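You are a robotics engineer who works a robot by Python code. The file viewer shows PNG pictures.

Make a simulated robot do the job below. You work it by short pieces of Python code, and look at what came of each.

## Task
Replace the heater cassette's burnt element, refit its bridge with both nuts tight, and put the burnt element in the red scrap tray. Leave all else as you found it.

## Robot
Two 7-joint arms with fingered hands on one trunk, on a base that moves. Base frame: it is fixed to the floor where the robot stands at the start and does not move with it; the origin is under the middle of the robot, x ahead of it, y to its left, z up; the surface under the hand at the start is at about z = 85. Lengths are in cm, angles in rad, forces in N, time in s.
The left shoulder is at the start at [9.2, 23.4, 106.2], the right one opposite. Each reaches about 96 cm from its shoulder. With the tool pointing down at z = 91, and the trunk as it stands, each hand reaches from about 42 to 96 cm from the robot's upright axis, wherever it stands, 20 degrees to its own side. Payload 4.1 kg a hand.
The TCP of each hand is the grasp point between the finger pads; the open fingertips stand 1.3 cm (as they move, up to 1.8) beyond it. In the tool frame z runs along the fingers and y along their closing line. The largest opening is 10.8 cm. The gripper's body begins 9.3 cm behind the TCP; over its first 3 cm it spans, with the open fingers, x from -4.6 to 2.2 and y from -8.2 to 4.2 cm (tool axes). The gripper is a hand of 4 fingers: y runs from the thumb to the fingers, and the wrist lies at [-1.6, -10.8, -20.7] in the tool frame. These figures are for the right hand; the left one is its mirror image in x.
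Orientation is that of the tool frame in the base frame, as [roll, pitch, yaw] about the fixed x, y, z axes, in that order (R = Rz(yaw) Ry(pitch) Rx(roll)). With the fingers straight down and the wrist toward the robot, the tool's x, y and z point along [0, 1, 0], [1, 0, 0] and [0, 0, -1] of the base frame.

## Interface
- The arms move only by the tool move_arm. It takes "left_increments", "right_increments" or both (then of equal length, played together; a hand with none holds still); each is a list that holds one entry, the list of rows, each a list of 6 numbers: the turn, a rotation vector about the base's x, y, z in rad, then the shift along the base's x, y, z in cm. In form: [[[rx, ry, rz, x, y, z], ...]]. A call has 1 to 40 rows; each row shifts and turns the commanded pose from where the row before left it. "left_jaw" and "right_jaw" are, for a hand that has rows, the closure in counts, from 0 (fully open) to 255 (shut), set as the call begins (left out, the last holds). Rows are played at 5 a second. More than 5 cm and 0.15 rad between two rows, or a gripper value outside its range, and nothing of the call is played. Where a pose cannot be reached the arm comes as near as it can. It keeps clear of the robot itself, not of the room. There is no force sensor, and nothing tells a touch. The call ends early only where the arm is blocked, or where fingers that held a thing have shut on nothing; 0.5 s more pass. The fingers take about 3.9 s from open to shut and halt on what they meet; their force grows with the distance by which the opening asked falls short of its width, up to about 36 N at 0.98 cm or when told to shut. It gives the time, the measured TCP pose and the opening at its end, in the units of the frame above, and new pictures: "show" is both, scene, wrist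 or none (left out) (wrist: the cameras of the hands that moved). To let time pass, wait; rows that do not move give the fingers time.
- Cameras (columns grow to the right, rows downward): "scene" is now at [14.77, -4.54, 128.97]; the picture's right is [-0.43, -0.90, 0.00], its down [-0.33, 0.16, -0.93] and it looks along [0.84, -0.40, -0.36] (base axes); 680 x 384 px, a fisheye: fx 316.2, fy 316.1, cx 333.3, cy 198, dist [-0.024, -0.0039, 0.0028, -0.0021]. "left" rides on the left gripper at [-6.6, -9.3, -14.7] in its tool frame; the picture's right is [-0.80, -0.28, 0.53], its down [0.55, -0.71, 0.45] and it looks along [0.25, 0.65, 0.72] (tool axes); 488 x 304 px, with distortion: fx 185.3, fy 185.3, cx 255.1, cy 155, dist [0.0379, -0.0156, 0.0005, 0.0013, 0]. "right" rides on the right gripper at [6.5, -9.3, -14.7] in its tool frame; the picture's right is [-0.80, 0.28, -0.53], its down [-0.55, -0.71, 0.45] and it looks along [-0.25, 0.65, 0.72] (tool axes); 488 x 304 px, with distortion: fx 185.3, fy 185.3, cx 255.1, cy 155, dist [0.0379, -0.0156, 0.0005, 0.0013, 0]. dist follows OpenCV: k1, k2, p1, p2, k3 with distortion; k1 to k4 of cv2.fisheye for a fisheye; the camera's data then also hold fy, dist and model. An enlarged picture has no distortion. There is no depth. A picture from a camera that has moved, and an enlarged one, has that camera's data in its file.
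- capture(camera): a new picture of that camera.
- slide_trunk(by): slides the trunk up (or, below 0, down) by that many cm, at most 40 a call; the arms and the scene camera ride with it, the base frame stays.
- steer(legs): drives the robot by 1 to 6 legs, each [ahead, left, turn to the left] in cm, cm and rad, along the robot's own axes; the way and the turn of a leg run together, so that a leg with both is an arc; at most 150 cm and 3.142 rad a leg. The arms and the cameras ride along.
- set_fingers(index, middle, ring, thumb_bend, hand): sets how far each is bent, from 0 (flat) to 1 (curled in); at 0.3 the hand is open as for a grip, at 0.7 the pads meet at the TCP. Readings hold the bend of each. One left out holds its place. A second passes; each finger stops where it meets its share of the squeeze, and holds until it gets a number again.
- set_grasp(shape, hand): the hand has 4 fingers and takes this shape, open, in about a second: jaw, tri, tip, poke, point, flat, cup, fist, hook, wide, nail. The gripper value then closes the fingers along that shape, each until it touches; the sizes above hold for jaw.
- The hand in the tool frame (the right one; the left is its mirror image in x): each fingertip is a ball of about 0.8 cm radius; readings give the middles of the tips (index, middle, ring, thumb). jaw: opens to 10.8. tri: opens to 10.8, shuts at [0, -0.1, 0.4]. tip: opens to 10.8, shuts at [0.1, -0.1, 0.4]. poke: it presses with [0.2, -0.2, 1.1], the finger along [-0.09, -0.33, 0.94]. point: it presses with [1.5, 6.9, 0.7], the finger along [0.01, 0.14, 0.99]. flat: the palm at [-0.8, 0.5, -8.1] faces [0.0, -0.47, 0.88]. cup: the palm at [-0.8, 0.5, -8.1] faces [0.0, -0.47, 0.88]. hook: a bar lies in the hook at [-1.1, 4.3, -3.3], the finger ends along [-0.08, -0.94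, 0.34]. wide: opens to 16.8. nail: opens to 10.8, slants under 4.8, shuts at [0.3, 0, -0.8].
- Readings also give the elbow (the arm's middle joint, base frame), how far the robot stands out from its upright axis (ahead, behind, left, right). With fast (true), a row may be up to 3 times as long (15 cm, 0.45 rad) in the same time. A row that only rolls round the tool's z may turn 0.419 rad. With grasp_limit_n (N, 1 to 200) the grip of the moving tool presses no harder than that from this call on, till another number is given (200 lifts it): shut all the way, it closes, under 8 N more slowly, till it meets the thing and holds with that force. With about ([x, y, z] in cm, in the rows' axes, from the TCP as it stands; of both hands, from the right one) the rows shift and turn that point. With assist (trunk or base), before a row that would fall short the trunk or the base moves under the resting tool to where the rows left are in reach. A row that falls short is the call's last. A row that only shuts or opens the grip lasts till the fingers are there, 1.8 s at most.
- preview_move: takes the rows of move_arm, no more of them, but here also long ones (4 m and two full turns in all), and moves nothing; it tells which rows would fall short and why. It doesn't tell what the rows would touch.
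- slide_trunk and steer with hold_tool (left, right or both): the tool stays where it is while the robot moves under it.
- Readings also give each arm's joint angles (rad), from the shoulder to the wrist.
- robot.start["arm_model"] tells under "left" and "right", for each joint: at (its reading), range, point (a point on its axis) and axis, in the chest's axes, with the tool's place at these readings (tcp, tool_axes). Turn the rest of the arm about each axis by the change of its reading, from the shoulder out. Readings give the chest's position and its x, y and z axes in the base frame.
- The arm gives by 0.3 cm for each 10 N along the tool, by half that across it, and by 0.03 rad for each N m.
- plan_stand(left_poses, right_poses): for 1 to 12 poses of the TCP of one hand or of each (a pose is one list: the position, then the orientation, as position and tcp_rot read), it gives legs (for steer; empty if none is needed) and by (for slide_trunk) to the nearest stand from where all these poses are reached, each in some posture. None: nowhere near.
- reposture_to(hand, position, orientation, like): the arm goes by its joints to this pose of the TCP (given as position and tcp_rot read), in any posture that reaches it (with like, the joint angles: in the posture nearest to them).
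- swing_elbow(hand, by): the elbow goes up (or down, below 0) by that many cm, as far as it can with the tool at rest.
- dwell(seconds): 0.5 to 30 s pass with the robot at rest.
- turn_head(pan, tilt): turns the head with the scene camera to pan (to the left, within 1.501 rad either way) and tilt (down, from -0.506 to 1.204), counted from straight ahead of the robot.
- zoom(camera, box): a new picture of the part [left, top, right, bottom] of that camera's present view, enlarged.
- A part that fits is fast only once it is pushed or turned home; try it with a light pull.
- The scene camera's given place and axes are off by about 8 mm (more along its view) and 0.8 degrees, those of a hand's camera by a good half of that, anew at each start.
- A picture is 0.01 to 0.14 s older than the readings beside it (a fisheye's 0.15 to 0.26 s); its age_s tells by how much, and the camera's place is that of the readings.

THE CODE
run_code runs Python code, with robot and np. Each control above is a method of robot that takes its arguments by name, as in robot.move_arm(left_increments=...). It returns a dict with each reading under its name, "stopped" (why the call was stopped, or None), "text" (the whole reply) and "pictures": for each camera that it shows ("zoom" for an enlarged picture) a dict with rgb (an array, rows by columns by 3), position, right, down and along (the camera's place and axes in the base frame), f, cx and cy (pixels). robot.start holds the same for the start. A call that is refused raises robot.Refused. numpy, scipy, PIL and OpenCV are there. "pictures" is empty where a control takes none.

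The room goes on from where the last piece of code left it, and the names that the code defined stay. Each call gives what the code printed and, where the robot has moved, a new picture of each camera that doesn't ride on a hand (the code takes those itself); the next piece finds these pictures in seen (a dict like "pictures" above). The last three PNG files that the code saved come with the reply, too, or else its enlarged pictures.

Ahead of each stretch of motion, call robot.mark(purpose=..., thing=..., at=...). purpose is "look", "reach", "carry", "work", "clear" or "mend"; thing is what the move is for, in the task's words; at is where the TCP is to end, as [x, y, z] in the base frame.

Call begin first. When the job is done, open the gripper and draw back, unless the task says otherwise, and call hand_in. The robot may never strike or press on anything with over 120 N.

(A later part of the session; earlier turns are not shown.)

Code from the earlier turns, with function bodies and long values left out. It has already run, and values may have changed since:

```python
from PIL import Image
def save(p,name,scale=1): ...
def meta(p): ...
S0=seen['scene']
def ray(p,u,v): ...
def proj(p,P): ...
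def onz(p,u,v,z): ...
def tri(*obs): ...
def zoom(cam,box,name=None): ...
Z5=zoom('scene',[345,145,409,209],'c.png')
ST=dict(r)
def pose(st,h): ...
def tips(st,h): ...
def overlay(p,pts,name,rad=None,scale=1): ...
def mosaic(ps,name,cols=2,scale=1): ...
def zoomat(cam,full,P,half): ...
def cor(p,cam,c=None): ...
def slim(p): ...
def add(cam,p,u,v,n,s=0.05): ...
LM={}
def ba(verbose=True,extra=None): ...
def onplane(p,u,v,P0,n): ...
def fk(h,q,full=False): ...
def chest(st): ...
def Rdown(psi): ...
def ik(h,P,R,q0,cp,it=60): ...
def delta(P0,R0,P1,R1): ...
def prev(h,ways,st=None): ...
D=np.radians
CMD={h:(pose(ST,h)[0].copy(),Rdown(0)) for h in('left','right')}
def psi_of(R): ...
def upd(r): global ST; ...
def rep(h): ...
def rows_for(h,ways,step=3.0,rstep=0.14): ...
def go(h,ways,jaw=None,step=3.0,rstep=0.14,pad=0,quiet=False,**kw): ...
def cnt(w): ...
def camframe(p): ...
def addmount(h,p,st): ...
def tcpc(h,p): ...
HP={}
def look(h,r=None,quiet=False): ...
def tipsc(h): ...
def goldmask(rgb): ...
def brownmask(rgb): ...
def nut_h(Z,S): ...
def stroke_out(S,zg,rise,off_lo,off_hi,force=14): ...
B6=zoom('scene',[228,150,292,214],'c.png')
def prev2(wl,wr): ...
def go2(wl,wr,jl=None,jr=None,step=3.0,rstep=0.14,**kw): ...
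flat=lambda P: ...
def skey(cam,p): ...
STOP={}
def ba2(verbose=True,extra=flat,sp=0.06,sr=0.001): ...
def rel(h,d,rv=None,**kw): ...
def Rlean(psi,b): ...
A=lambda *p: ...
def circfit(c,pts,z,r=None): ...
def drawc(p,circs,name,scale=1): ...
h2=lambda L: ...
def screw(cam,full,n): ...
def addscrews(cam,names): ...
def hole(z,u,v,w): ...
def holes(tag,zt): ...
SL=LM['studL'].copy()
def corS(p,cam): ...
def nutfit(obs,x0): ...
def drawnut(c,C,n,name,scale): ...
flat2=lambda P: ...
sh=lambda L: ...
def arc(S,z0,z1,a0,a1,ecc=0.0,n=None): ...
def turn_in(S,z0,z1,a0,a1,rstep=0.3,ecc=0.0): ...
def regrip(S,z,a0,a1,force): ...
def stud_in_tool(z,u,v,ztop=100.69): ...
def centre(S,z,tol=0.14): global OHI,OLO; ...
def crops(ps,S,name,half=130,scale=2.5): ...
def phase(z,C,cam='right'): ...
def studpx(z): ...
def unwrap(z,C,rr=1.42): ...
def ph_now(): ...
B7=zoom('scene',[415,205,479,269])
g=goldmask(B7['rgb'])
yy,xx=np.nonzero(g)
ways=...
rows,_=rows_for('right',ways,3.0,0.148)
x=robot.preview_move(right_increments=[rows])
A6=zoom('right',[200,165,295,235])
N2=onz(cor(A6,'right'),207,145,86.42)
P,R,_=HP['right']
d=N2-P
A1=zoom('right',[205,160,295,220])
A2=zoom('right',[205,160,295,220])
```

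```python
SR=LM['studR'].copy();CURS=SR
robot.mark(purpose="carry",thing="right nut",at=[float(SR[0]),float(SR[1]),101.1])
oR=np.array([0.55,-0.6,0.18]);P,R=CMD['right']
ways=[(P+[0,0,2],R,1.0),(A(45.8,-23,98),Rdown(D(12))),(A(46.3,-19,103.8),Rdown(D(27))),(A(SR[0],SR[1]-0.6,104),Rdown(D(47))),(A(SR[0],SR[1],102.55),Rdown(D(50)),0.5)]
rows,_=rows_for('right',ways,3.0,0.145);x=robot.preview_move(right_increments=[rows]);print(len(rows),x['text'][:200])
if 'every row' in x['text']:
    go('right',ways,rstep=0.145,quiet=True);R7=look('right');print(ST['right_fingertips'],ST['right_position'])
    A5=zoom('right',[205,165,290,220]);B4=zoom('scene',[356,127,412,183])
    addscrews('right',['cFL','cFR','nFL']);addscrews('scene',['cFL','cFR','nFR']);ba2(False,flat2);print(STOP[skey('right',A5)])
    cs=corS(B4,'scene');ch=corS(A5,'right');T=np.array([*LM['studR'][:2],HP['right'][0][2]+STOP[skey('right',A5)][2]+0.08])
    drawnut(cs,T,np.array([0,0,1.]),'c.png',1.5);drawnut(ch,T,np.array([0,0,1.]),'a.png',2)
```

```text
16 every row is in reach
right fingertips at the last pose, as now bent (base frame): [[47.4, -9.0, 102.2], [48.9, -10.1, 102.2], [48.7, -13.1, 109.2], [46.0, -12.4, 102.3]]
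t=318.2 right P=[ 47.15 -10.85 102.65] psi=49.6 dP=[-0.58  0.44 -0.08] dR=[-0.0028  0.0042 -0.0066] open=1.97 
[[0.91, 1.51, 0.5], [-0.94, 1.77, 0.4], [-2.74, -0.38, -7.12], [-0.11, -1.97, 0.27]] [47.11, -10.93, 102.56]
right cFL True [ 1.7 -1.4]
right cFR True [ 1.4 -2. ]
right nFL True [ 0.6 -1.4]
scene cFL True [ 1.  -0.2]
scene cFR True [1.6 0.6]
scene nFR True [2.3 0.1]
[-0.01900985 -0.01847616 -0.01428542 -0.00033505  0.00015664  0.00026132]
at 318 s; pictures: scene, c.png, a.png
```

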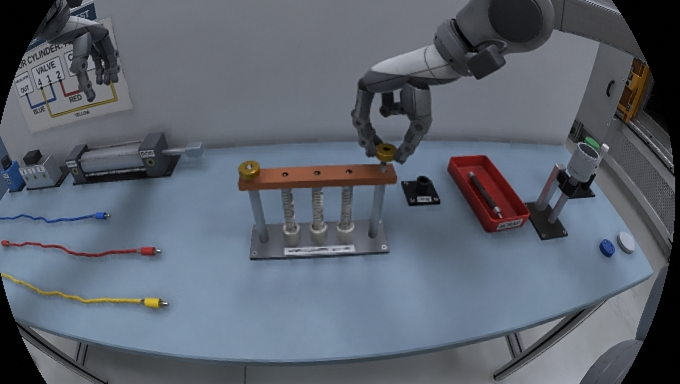

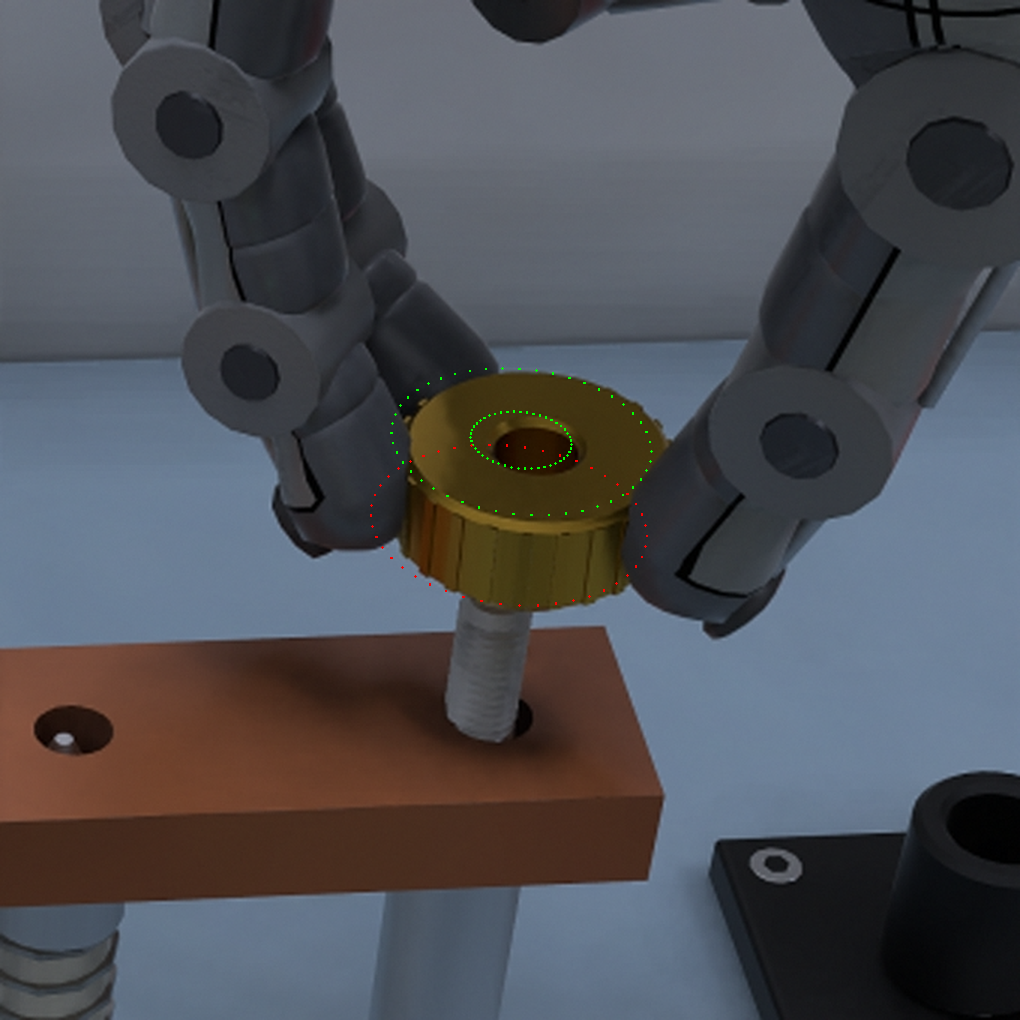

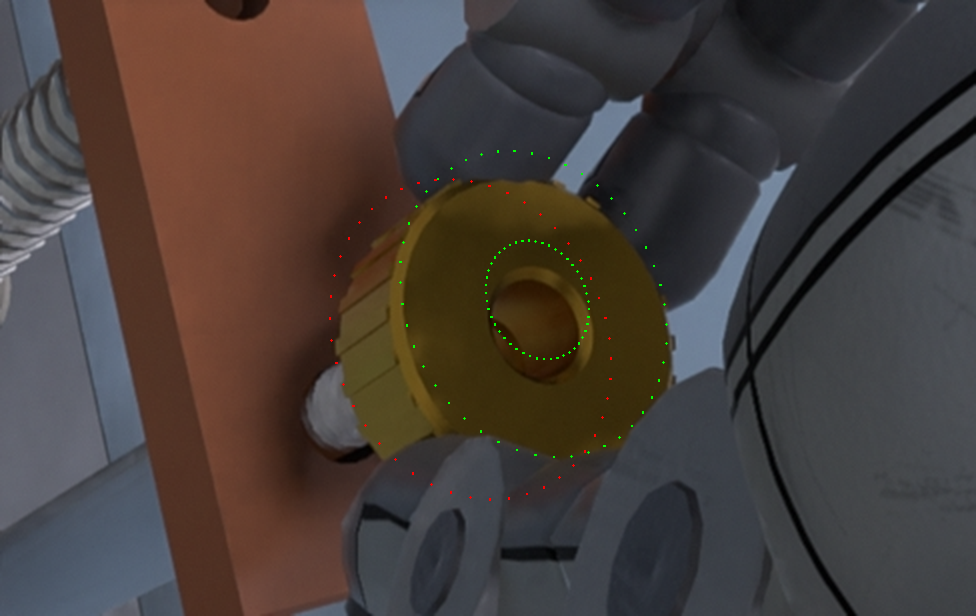

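```python
print(tri((cs,538/1.5,447/1.5),(ch,270.3,162.3)),onz(ch,270.3,162.3,T[2])-T,onz(cs,538/1.5,447/1.5,T[2])-T)
e=onz(ch,270.3,162.3,T[2])-T
rel('right',[-e[0],-e[1],-0.3],step=0.2)
A5=zoom('right',[205,165,290,220]);B4=zoom('scene',[356,127,412,183])
addscrews('right',['cFL','cFR','nFL']);addscrews('scene',['cFL','cFR','nFR']);ba2(False,flat2);print(STOP[skey('right',A5)])
cs=corS(B4,'scene');ch=corS(A5,'right');T=np.array([*LM['studR'][:2],HP['right'][0][2]+STOP[skey('right',A5)][2]+0.08])
print(T,onz(ch,270.3,162.3,T[2])-T)
drawnut(cs,T,np.array([0,0,1.]),'c.png',1.5);drawnut(ch,T,np.array([0,0,1.]),'a.png',2)
```

```text
(array([ 47.2 , -10.88, 102.59]), [0.0, 0.0]) [-0.04959284 -0.22041439  0.        ] [-0.14008064 -0.15186098  0.        ]
t=319.1 right P=[ 47.18 -10.61 102.26] psi=49.6 dP=[-0.59  0.45 -0.17] dR=[-0.0031  0.0054 -0.007 ] open=1.97 
right cFL True [-3.3  2.1]
right cFR True [-3.5  2.5]
right nFL True [-3.   2.1]
scene cFL True [ 0.2 -0.9]
scene cFR True [ 0.3 -0.2]
scene nFR False [ 12.9 -14.8]
[ 0.04676876  0.01678722  0.04528139  0.00034714 -0.00051085 -0.00021295]
[ 47.1682071  -10.68288744 102.38687769] [0.08008146 0.05523057 0.        ]
at 319 s; pictures: scene, c.png, a.png
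```

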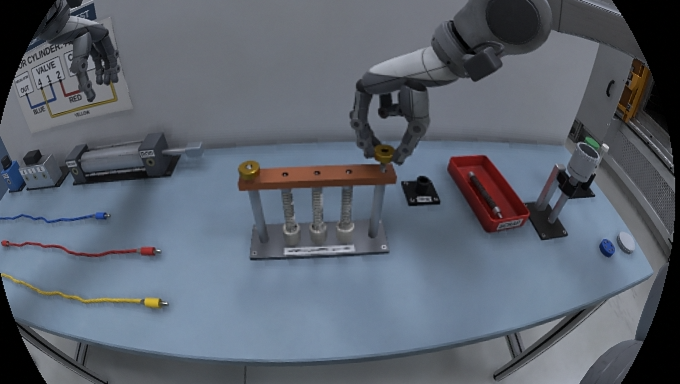

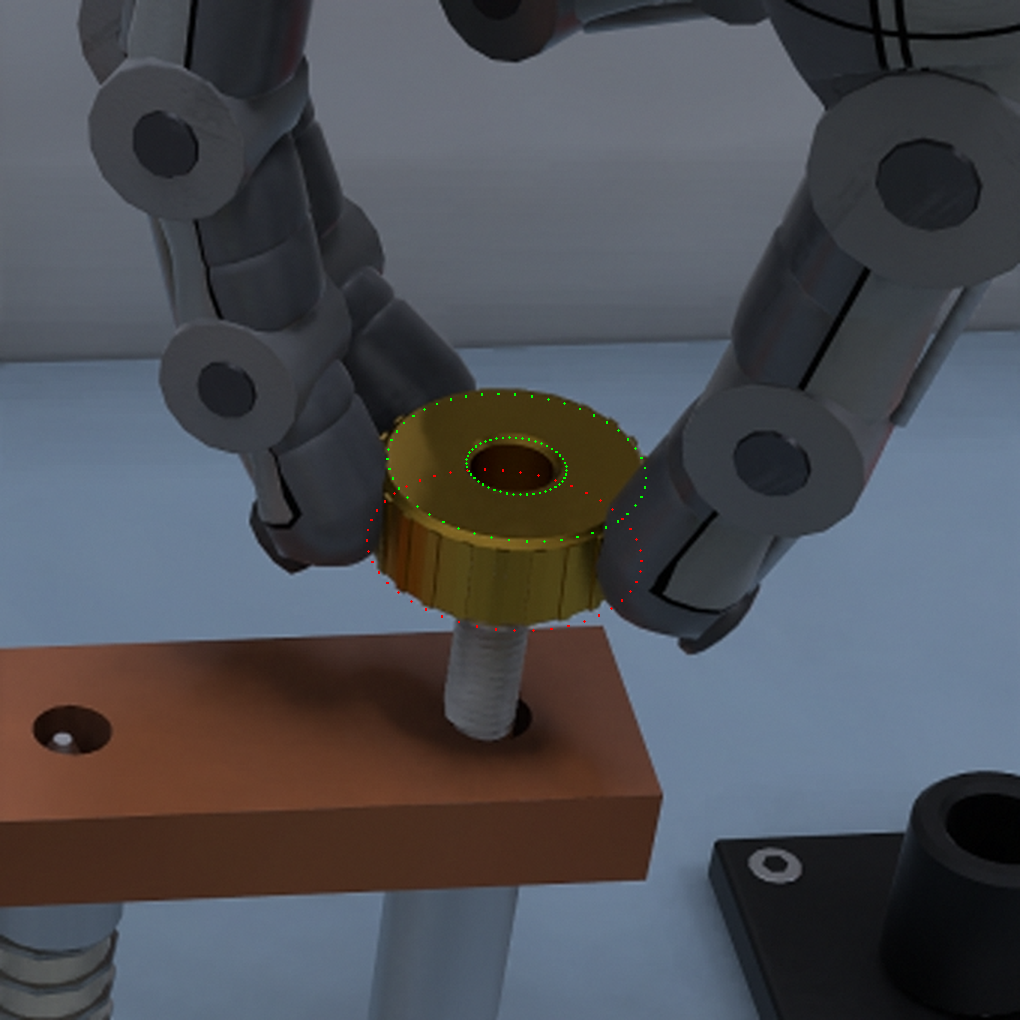

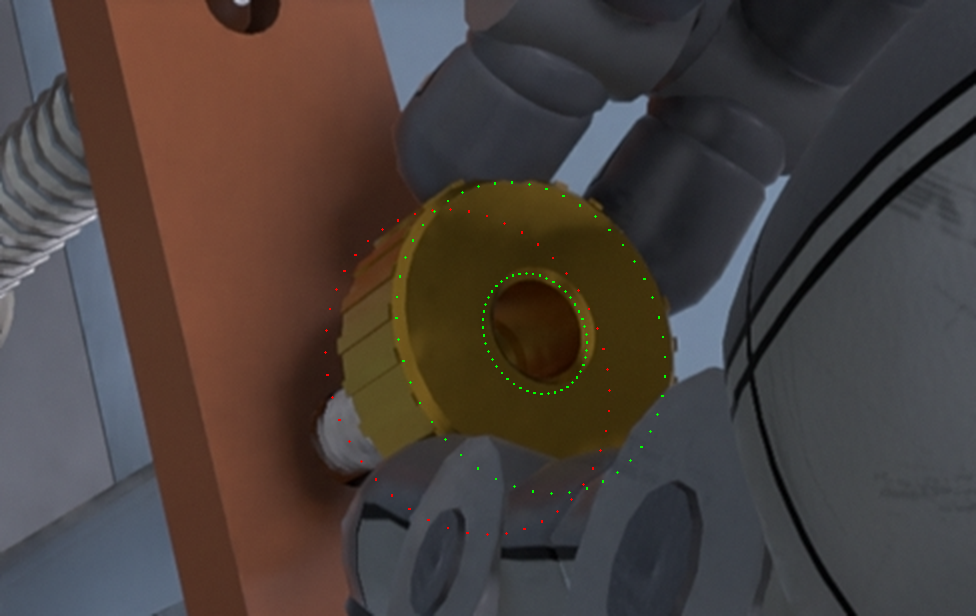

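```python
P,R=CMD['right']
go('right',[(P+[-0.11,-0.02,-0.15],R),(P+[-0.11,-0.02,-1.35],R,0.2)],quiet=True);look('right');print(ST['right_fingertips'])
A5=zoom('right',[205,165,290,220]);save(A5,'a.png',2)
BOXR=[350,125,420,195];B3=zoom('scene',BOXR,'c.png');print(nut_h(B3,SR),nut_h(Z5,SR))
```

```text
t=321.0 right P=[ 47.05 -10.65 101.13] psi=49.6 dP=[-0.61  0.43  0.05] dR=[-0.0013  0.0023 -0.0076] open=1.93 
[[0.91, 1.51, 0.5], [-0.95, 1.7, 0.41], [-2.74, -0.38, -7.12], [-0.11, -1.97, 0.27]]
(np.float64(101.119), np.float64(97.908), np.float64(3.211)) (np.float64(100.528), np.float64(97.901), np.float64(2.627))
at 321 s; pictures: scene, a.png, c.png
```

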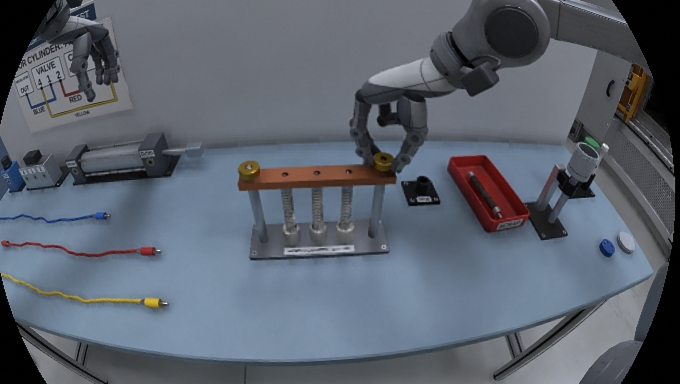

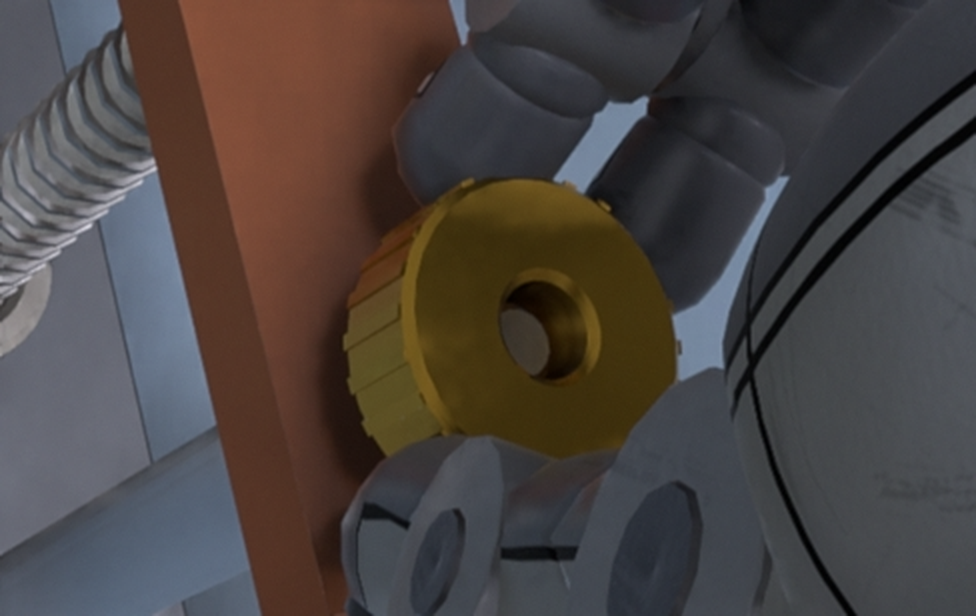

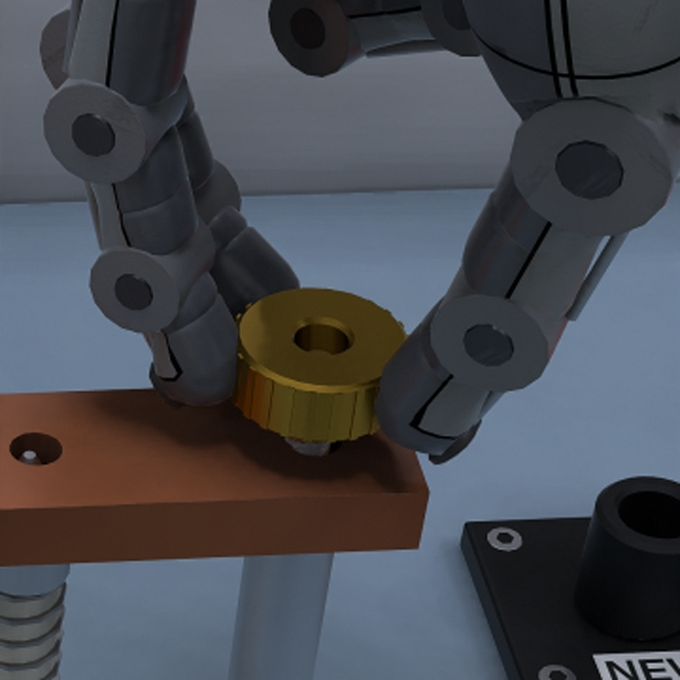

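```python
robot.mark(purpose="work",thing="right nut",at=[float(SR[0]),float(SR[1]),100.7])
A_LO,A_HI=-190,50;OHI=np.array([0.58,-0.44,0.10]);OLO=np.array([0.64,-0.5,0.10])
def regrip(S,z,a0,a1,force,w=1.4):
    global OHI,OLO
    go('right',[],jaw=cnt(3.9),pad=1,quiet=True)
    go('right',arc(S,z+0.12,z,a0,a1),rstep=0.40,quiet=True);look('right')
    Pm=0.65*HP['right'][0]+0.35*np.array(ST['right_position']);d=np.array([S[0],S[1],z])-Pm;P,R=CMD['right'];ways=[]
    if np.linalg.norm(d)>0.15: d*=0.7;OHI=OHI+d;OLO=OLO+d;ways=[(P+d,R)]
    go('right',ways,jaw=cnt(w),grasp_limit_n=force,pad=4 if ways else 1,quiet=True);look('right')
turn_in(SR,100.95,100.80,50,-190,rstep=0.25)
A1=zoom('right',[205,160,295,220])
regrip(SR,101.05,-190,50,14)
A2=zoom('right',[205,160,295,220]);mosaic([A1,A2],'a.png',scale=1.4)
B3=zoom('scene',BOXR,'c.png');h=nut_h(B3,SR);print(h)
```

```text
t=325.1 right P=[ 47.04 -10.69 101.02] psi=169.8 dP=[-0.77  0.49  0.12] dR=[-0.0032  0.0031 -0.0043] open=2.01 
t=329.6 right P=[ 47.12 -10.6  101.07] psi=49.9 dP=[-0.63  0.53 -0.08] dR=[-0.0019 -0.0057 -0.0024] open=3.96 
t=330.9 right P=[ 47.14 -10.69 101.09] psi=49.8 dP=[-0.62  0.44 -0.06] dR=[ 0.0007 -0.0019 -0.0032] open=2.15 
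(np.float64(101.027), np.float64(97.897), np.float64(3.13))
at 331 s; pictures: scene, a.png, c.png
```

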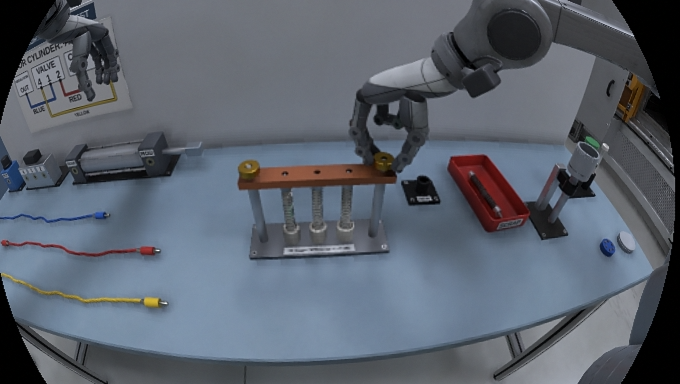

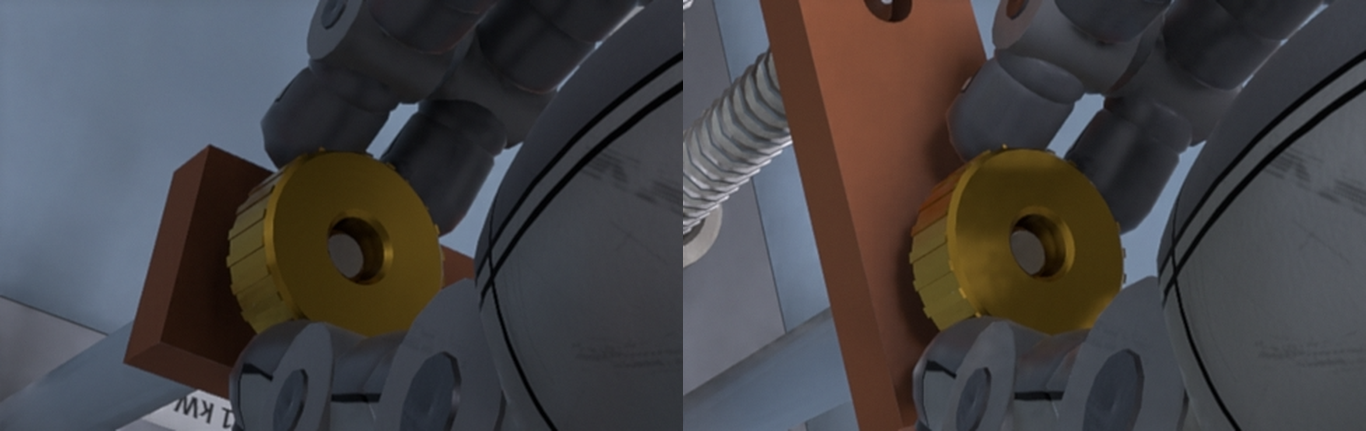

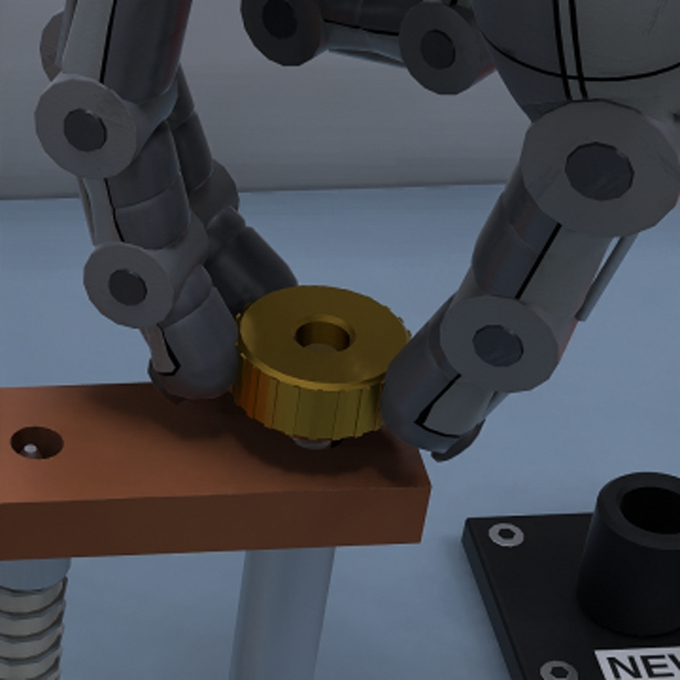

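```python
OLO=np.array([0.72,-0.5,0.08])
hs=[3.13];pics=[];hp=[];HT=2.70
for k in range(4):
    z=100.62+hs[-1]-HT
    turn_in(SR,z,z-0.09,50,-190)
    hp.append(zoom('right',[205,160,295,220]))
    regrip(SR,max(z-0.083,100.68),-190,50,14 if k<3 else 25)
    B3=zoom('scene',BOXR);h=nut_h(B3,SR);pics.append(B3);hs.append(h[2]);print('height',h,round(hs[-1]-hs[-2],3))
    if ST['stopped'] or abs(hs[-1]-hs[-2]+0.083)>0.05: break
mosaic(pics,'c.png',cols=2,scale=0.7);mosaic(hp,'a.png')
```

```text
t=334.4 right P=[ 47.13 -10.6  100.97] psi=169.5 dP=[-0.76  0.58 -0.07] dR=[-0.0066  0.0028 -0.0082] open=2.14 
t=339.2 right P=[ 47.21 -10.58 101.01] psi=49.8 dP=[-0.54  0.54 -0.06] dR=[ 0.0013 -0.0024 -0.0029] open=4.03 
t=340.5 right P=[ 47.23 -10.53 100.86] psi=49.9 dP=[-0.52  0.59 -0.21] dR=[ 0.002  -0.0011 -0.0015] open=2.2 
height (np.float64(100.97), np.float64(97.92), np.float64(3.05)) -0.08
t=344.0 right P=[ 47.18 -10.66 100.66] psi=169.7 dP=[-0.71  0.52 -0.3 ] dR=[-0.0017  0.0023 -0.0059] open=2.14 
t=348.6 right P=[ 47.29 -10.56 100.72] psi=50.1 dP=[-0.46  0.56 -0.27] dR=[-0.0057 -0.0023  0.0012] open=3.89 
t=350.1 right P=[ 47.02 -10.65 100.79] psi=50.0 dP=[-0.68  0.55 -0.29] dR=[-0.0005  0.0019 -0.0004] open=2.08 
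height (np.float64(100.878), np.float64(97.918), np.float64(2.96)) -0.09
t=353.6 right P=[ 47.17 -10.73 100.67] psi=169.7 dP=[-0.68  0.54 -0.29] dR=[-0.0029  0.0021 -0.0046] open=2.15 
t=358.6 right P=[ 47.21 -10.61 100.72] psi=49.9 dP=[-0.49  0.59 -0.27] dR=[ 0.0001 -0.0052 -0.0009] open=4.0 
t=359.9 right P=[ 47.19 -10.68 100.69] psi=49.9 dP=[-0.51  0.52 -0.3 ] dR=[-0.     -0.0043 -0.002 ] open=2.26 
height (np.float64(100.78), np.float64(97.908), np.float64(2.872)) -0.088
t=363.4 right P=[ 47.29 -10.62 100.52] psi=169.9 dP=[-0.55  0.64 -0.36] dR=[-0.0033 -0.0008 -0.0025] open=2.32 
t=368.7 right P=[ 47.12 -10.48 100.48] psi=49.7 dP=[-0.58  0.73 -0.43] dR=[-0.0022 -0.0074 -0.0047] open=3.99 
t=370.2 right P=[ 47.19 -10.78 100.57] psi=49.7 dP=[-0.53  0.52 -0.48] dR=[-0.0005 -0.0046 -0.0057] open=1.87 
height (np.float64(100.718), np.float64(97.922), np.float64(2.797)) -0.075
at 370 s; pictures: scene, c.png, a.png
```

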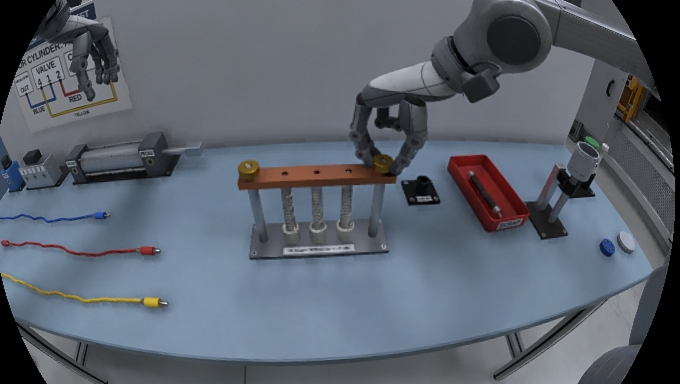

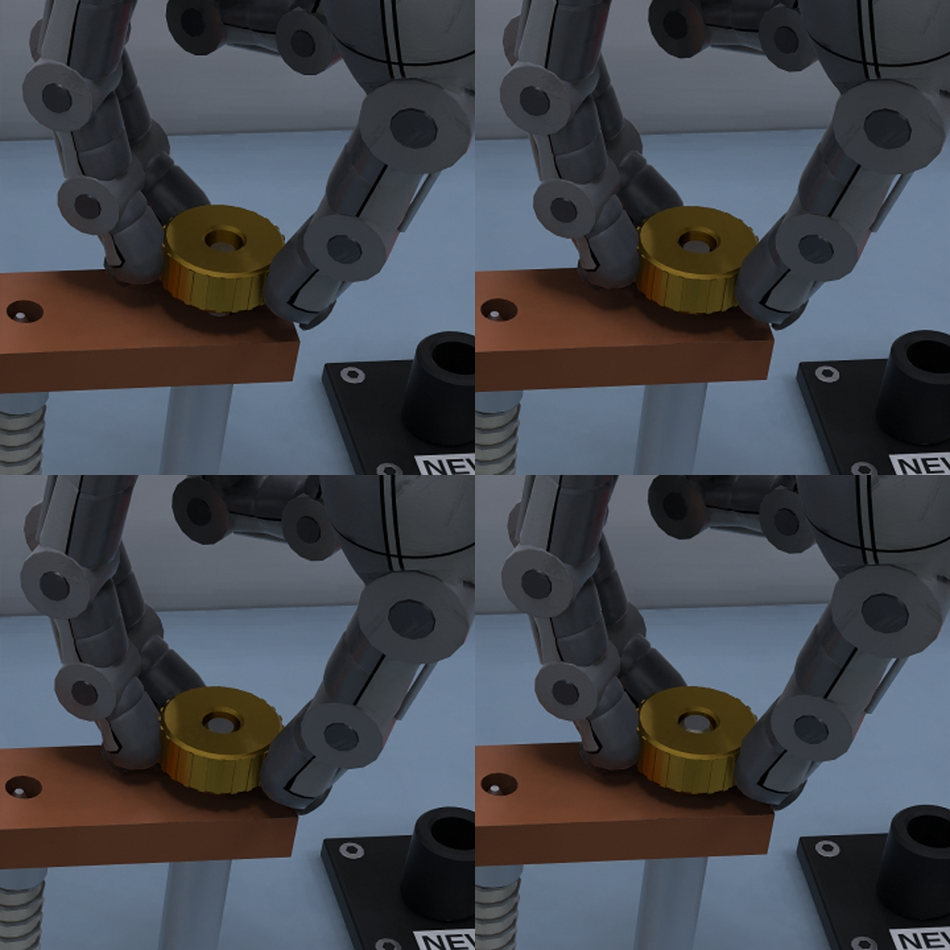

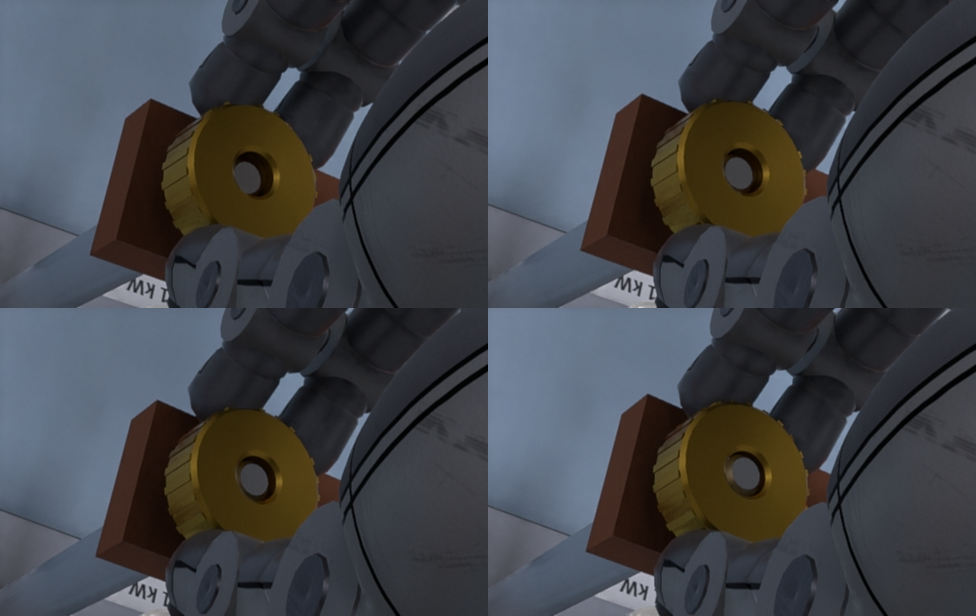

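```python
OHI[2]+=0.05;OLO[2]+=0.08;OLO[0]-=0.06
res=[ph_now()]
turn_in(SR,100.68,100.66,50,-190,rstep=0.27);res.append(ph_now())
regrip(SR,100.67,-190,-50,25);res.append(ph_now())
B3=zoom('scene',BOXR,'c.png')
mosaic([x[1] for x in res],'a.png',cols=1,scale=2);mosaic([x[0] for x in res],'b.png',scale=1.2)
```

```text
psi 49.7 world phase 9.9 hand phase 5.2 1420 [[0.93, 1.54, 0.36], [-0.93, 1.77, 0.35], [-2.68, -0.73, -6.57], [0.03, -1.78, 0.3]]
t=374.4 right P=[ 47.2  -10.62 100.52] psi=169.8 dP=[-0.6   0.74 -0.54] dR=[-0.002   0.0071 -0.0033] open=1.89 
   psi 169.8 world phase 9.4 hand phase 4.6 1697 [[0.93, 1.54, 0.36], [-1.02, 1.55, 0.39], [-2.65, -0.45, -7.19], [-0.05, -1.86, 0.28]]
t=378.1 right P=[ 47.34 -10.73 100.59] psi=-50.0 dP=[-0.42  0.59 -0.47] dR=[-0.0051  0.0045  0.0008] open=3.94 
t=379.4 right P=[ 47.15 -10.67 100.67] psi=-50.1 dP=[-0.6   0.65 -0.39] dR=[-0.0054  0.0034 -0.0019] open=2.14 
   psi -50.1 world phase 6.8 hand phase 11.9 1830 [[0.98, 1.8, 0.45], [-0.99, 1.58, 0.29], [-2.75, -0.68, -6.67], [0.0, -1.78, 0.13]]
at 380 s; pictures: scene, c.png, a.png, b.png
```

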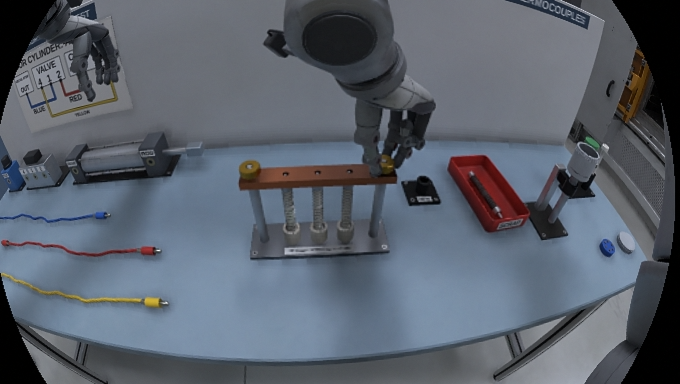

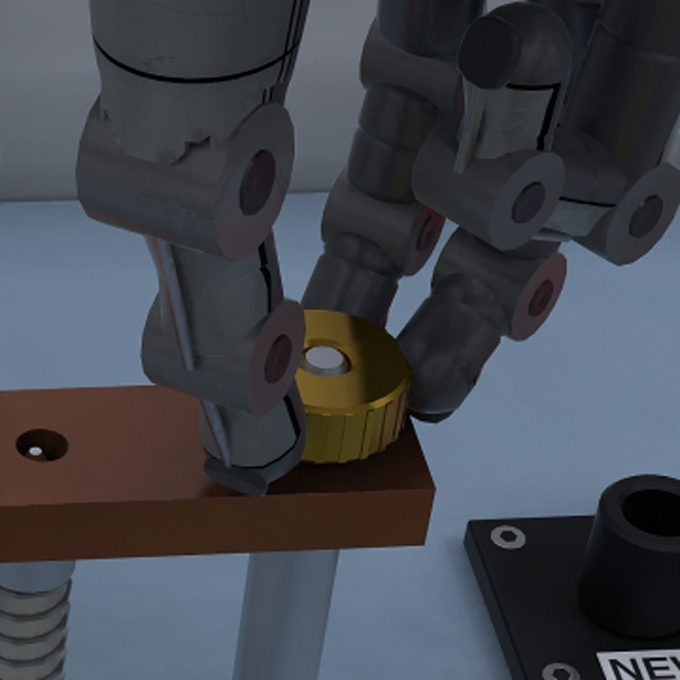

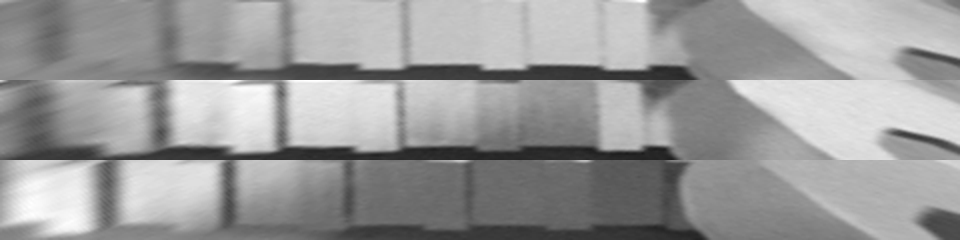

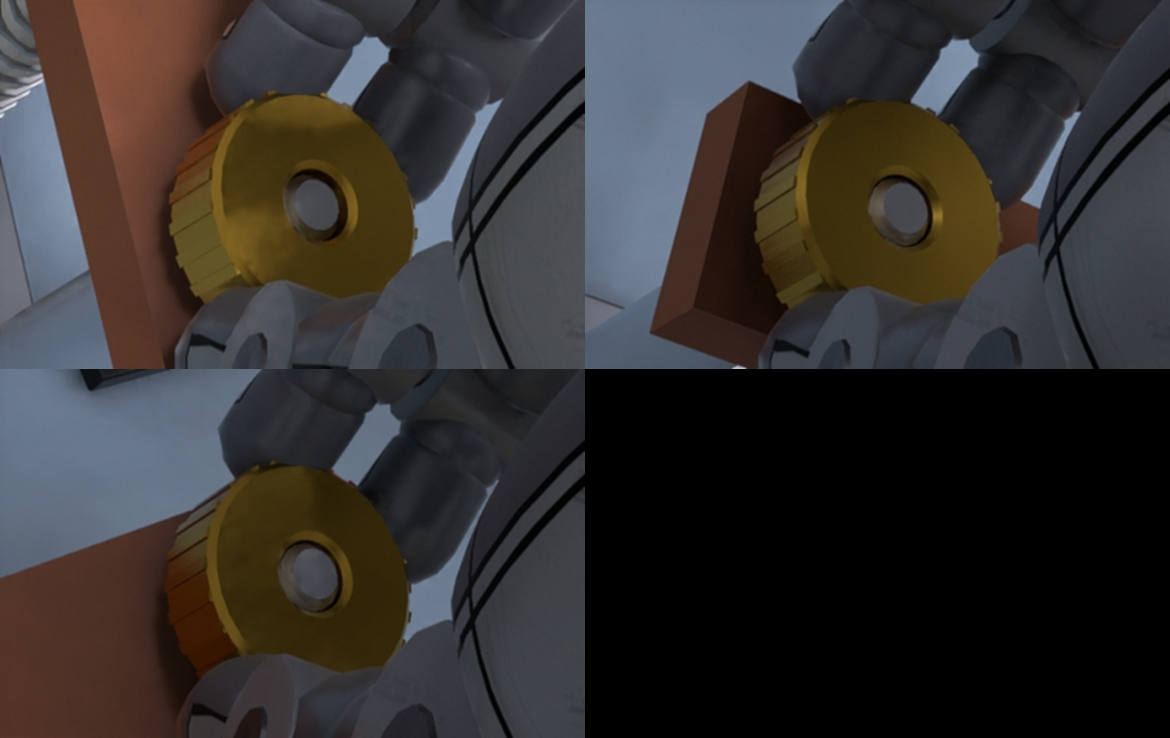

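```python
res=res[-1:]
turn_in(SR,100.67,100.67,-50,-132,rstep=0.14);res.append(ph_now())
turn_in(SR,100.67,100.67,-132,-138,rstep=0.06);res.append(ph_now())
mosaic([x[1] for x in res],'a.png',cols=1,scale=2);mosaic([x[0] for x in res],'b.png',scale=1.2)
```

```text
t=386.0 right P=[ 47.16 -10.74 100.5 ] psi=-132.0 dP=[-0.62  0.6  -0.56] dR=[-0.0017  0.0045  0.0004] open=2.03 
   psi -132.0 world phase 7.6 hand phase 4.6 1864 [[0.98, 1.49, 0.35], [-0.99, 1.58, 0.29], [-2.74, -0.55, -7.04], [-0.07, -1.97, 0.26]]
t=386.9 right P=[ 47.2  -10.59 100.61] psi=-137.9 dP=[-0.58  0.76 -0.45] dR=[-0.0017  0.0037  0.0022] open=2.08 
   psi -137.9 world phase 4.2 hand phase 7.1 1913 [[0.98, 1.49, 0.35], [-0.99, 1.58, 0.29], [-2.74, -0.55, -7.04], [-0.11, -1.84, 0.12]]
at 387 s; pictures: scene, a.png, b.png
```

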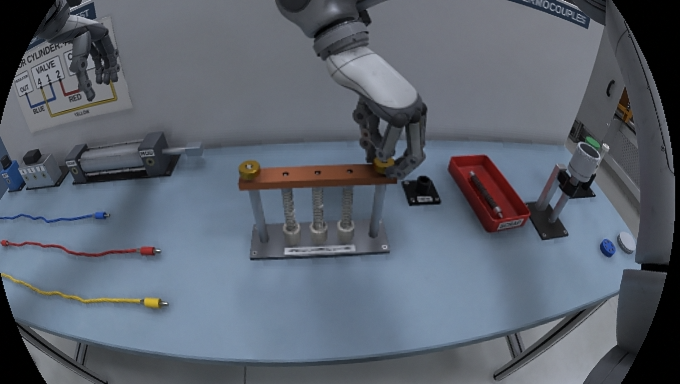

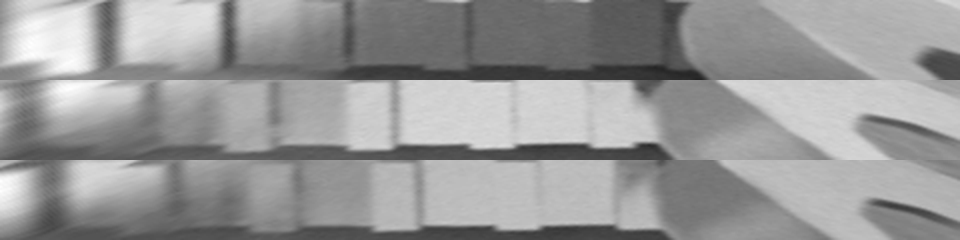

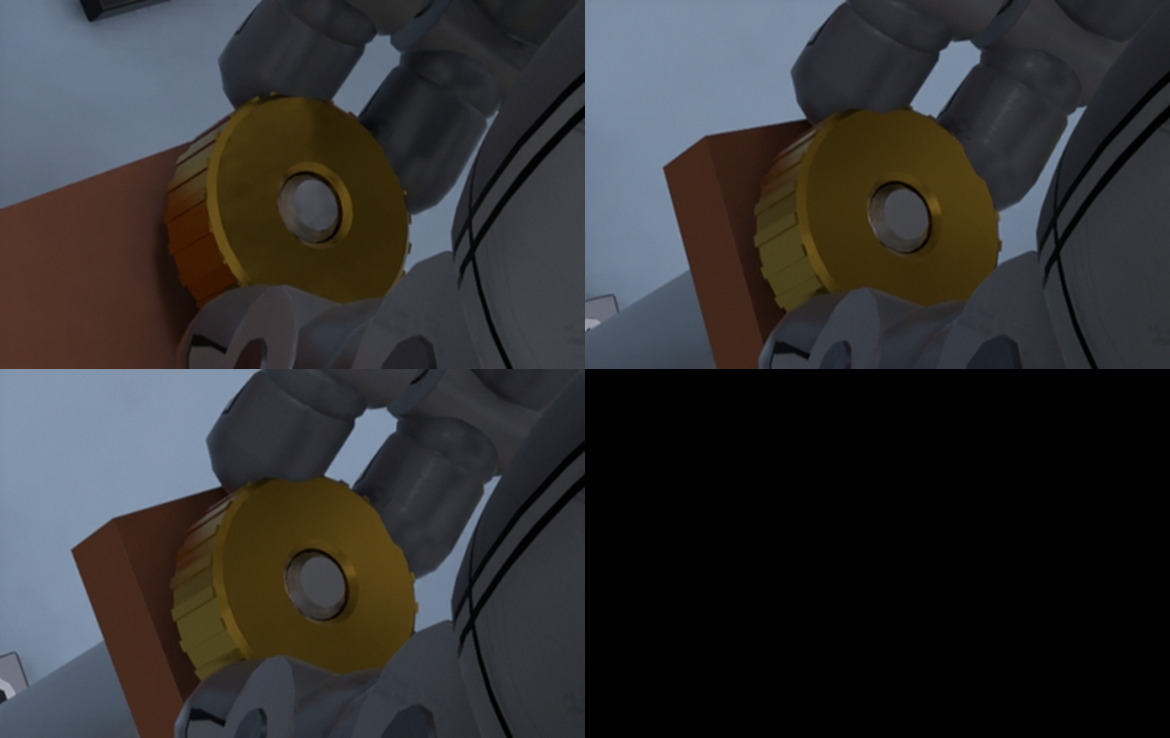

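```python
res=res[-1:]
go('right',arc(SR,100.67,100.67,-138,-164),jaw=cnt(0.9),grasp_limit_n=36,rstep=0.07,quiet=True);look('right');res.append(ph_now())
turn_in(SR,100.67,100.67,-164,-170,rstep=0.06);res.append(ph_now())
mosaic([x[1] for x in res],'a.png',cols=1,scale=2);mosaic([x[0] for x in res],'b.png',scale=1.2)
```

```text
t=388.8 right P=[ 47.02 -10.4  100.65] psi=-163.5 dP=[-0.78  0.95 -0.42] dR=[0.0025 0.0079 0.009 ] open=1.69 
   psi -163.5 world phase 9.2 hand phase 7.7 1868 [[1.0, 1.66, 0.44], [-0.84, 1.41, 0.26], [-2.74, -0.55, -7.04], [-0.13, -1.77, 0.29]]
t=389.7 right P=[ 46.98 -10.4  100.69] psi=-169.5 dP=[-0.81  0.95 -0.38] dR=[0.0026 0.0055 0.0082] open=1.65 
   psi -169.5 world phase 11.0 hand phase 0.5 1750 [[1.11, 1.57, 0.38], [-0.99, 1.48, 0.36], [-2.74, -0.55, -7.04], [-0.09, -1.95, 0.33]]
at 390 s; pictures: scene, a.png, b.png
```

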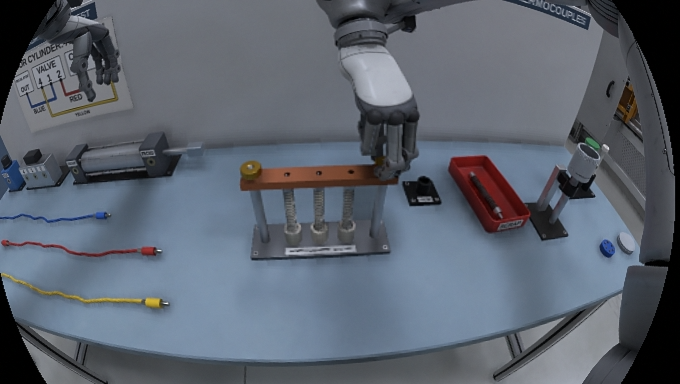

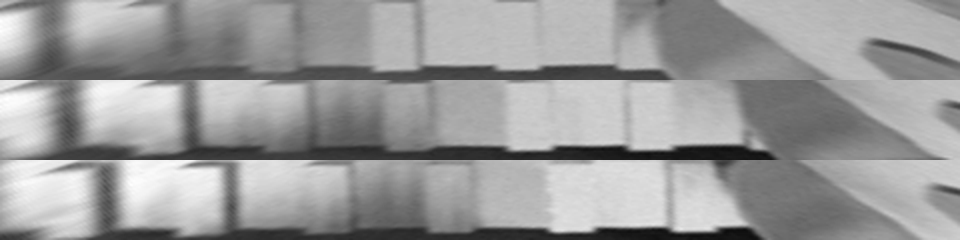

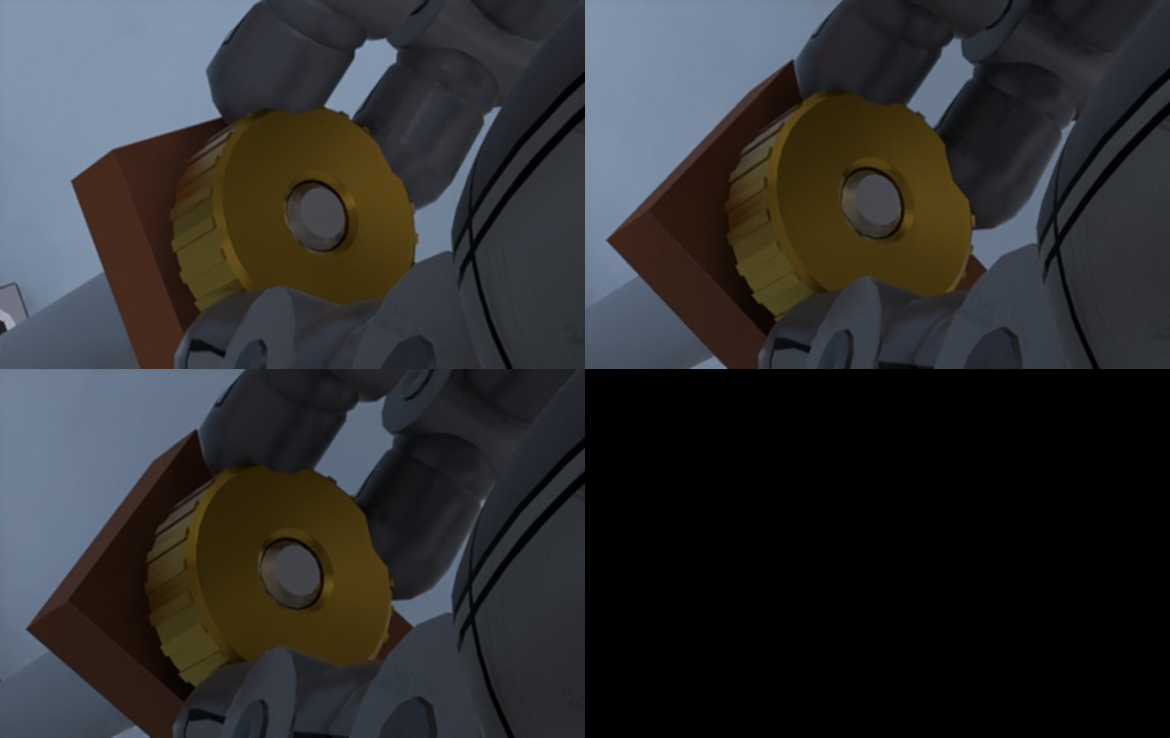

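```python
robot.mark(purpose="clear",thing="right nut",at=[52,-27,114])
go('right',[],jaw=cnt(4.3),pad=1,quiet=True);look('right')
assert ST['right_opening']>3.7
oR=CMD['right'][0]-HP['right'][0];P,R=CMD['right'];Pl,Rl=CMD['left']
go('right',[(P+[0,0,3.2],R,1.6)],quiet=True)
go2([(Pl,Rl)],[(A(48,-13,108),Rdown(D(-120))),(A(52,-27,114),Rdown(D(-10)))],jl=0,jr=0,rstep=0.145)
look('right');look('left')
F1=zoom('scene',[225,140,415,270]);F2=zoom('scene',[385,120,545,240]);mosaic([F1,F2],'b.png')
F3=zoom('scene',[345,145,409,209]);F4=zoom('scene',[228,150,292,214])
crops([Z5,F3],SR,'t1.png',scale=2);crops([B6,F4],SL,'t2.png',scale=2);mosaic(['t1.png','t2.png'],'c.png',cols=1)
print(nut_h(F3,SR),nut_h(F4,SL))
mosaic([S0,robot.capture(camera='scene')['pictures']['scene']],'a.png',cols=1,scale=1.6)
Image.open('b.png').save('b2.png');Image.open('c.png').save('c2.png')
```

```text
t=391.4 right P=[ 47.15 -10.64 100.7 ] psi=-170.2 dP=[-0.64  0.71 -0.37] dR=[-0.0007  0.0023 -0.0027] open=4.46 
t=397.6 right P=[ 52.02 -27.1  114.03] psi=-10.2 dP=[-0.62  0.61 -0.33] dR=[-0.0035 -0.0018 -0.003 ] open=10.61 
t=397.6 left P=[ 60.08  34.13 111.13] psi=-0.1 dP=[0.08 0.13 0.13] dR=[-0.0032  0.003  -0.0012] open=10.57 
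(np.float64(100.619), np.float64(97.911), np.float64(2.708)) (np.float64(100.633), np.float64(97.922), np.float64(2.711))
at 398 s; pictures: scene, a.png, b2.png, c2.png
```

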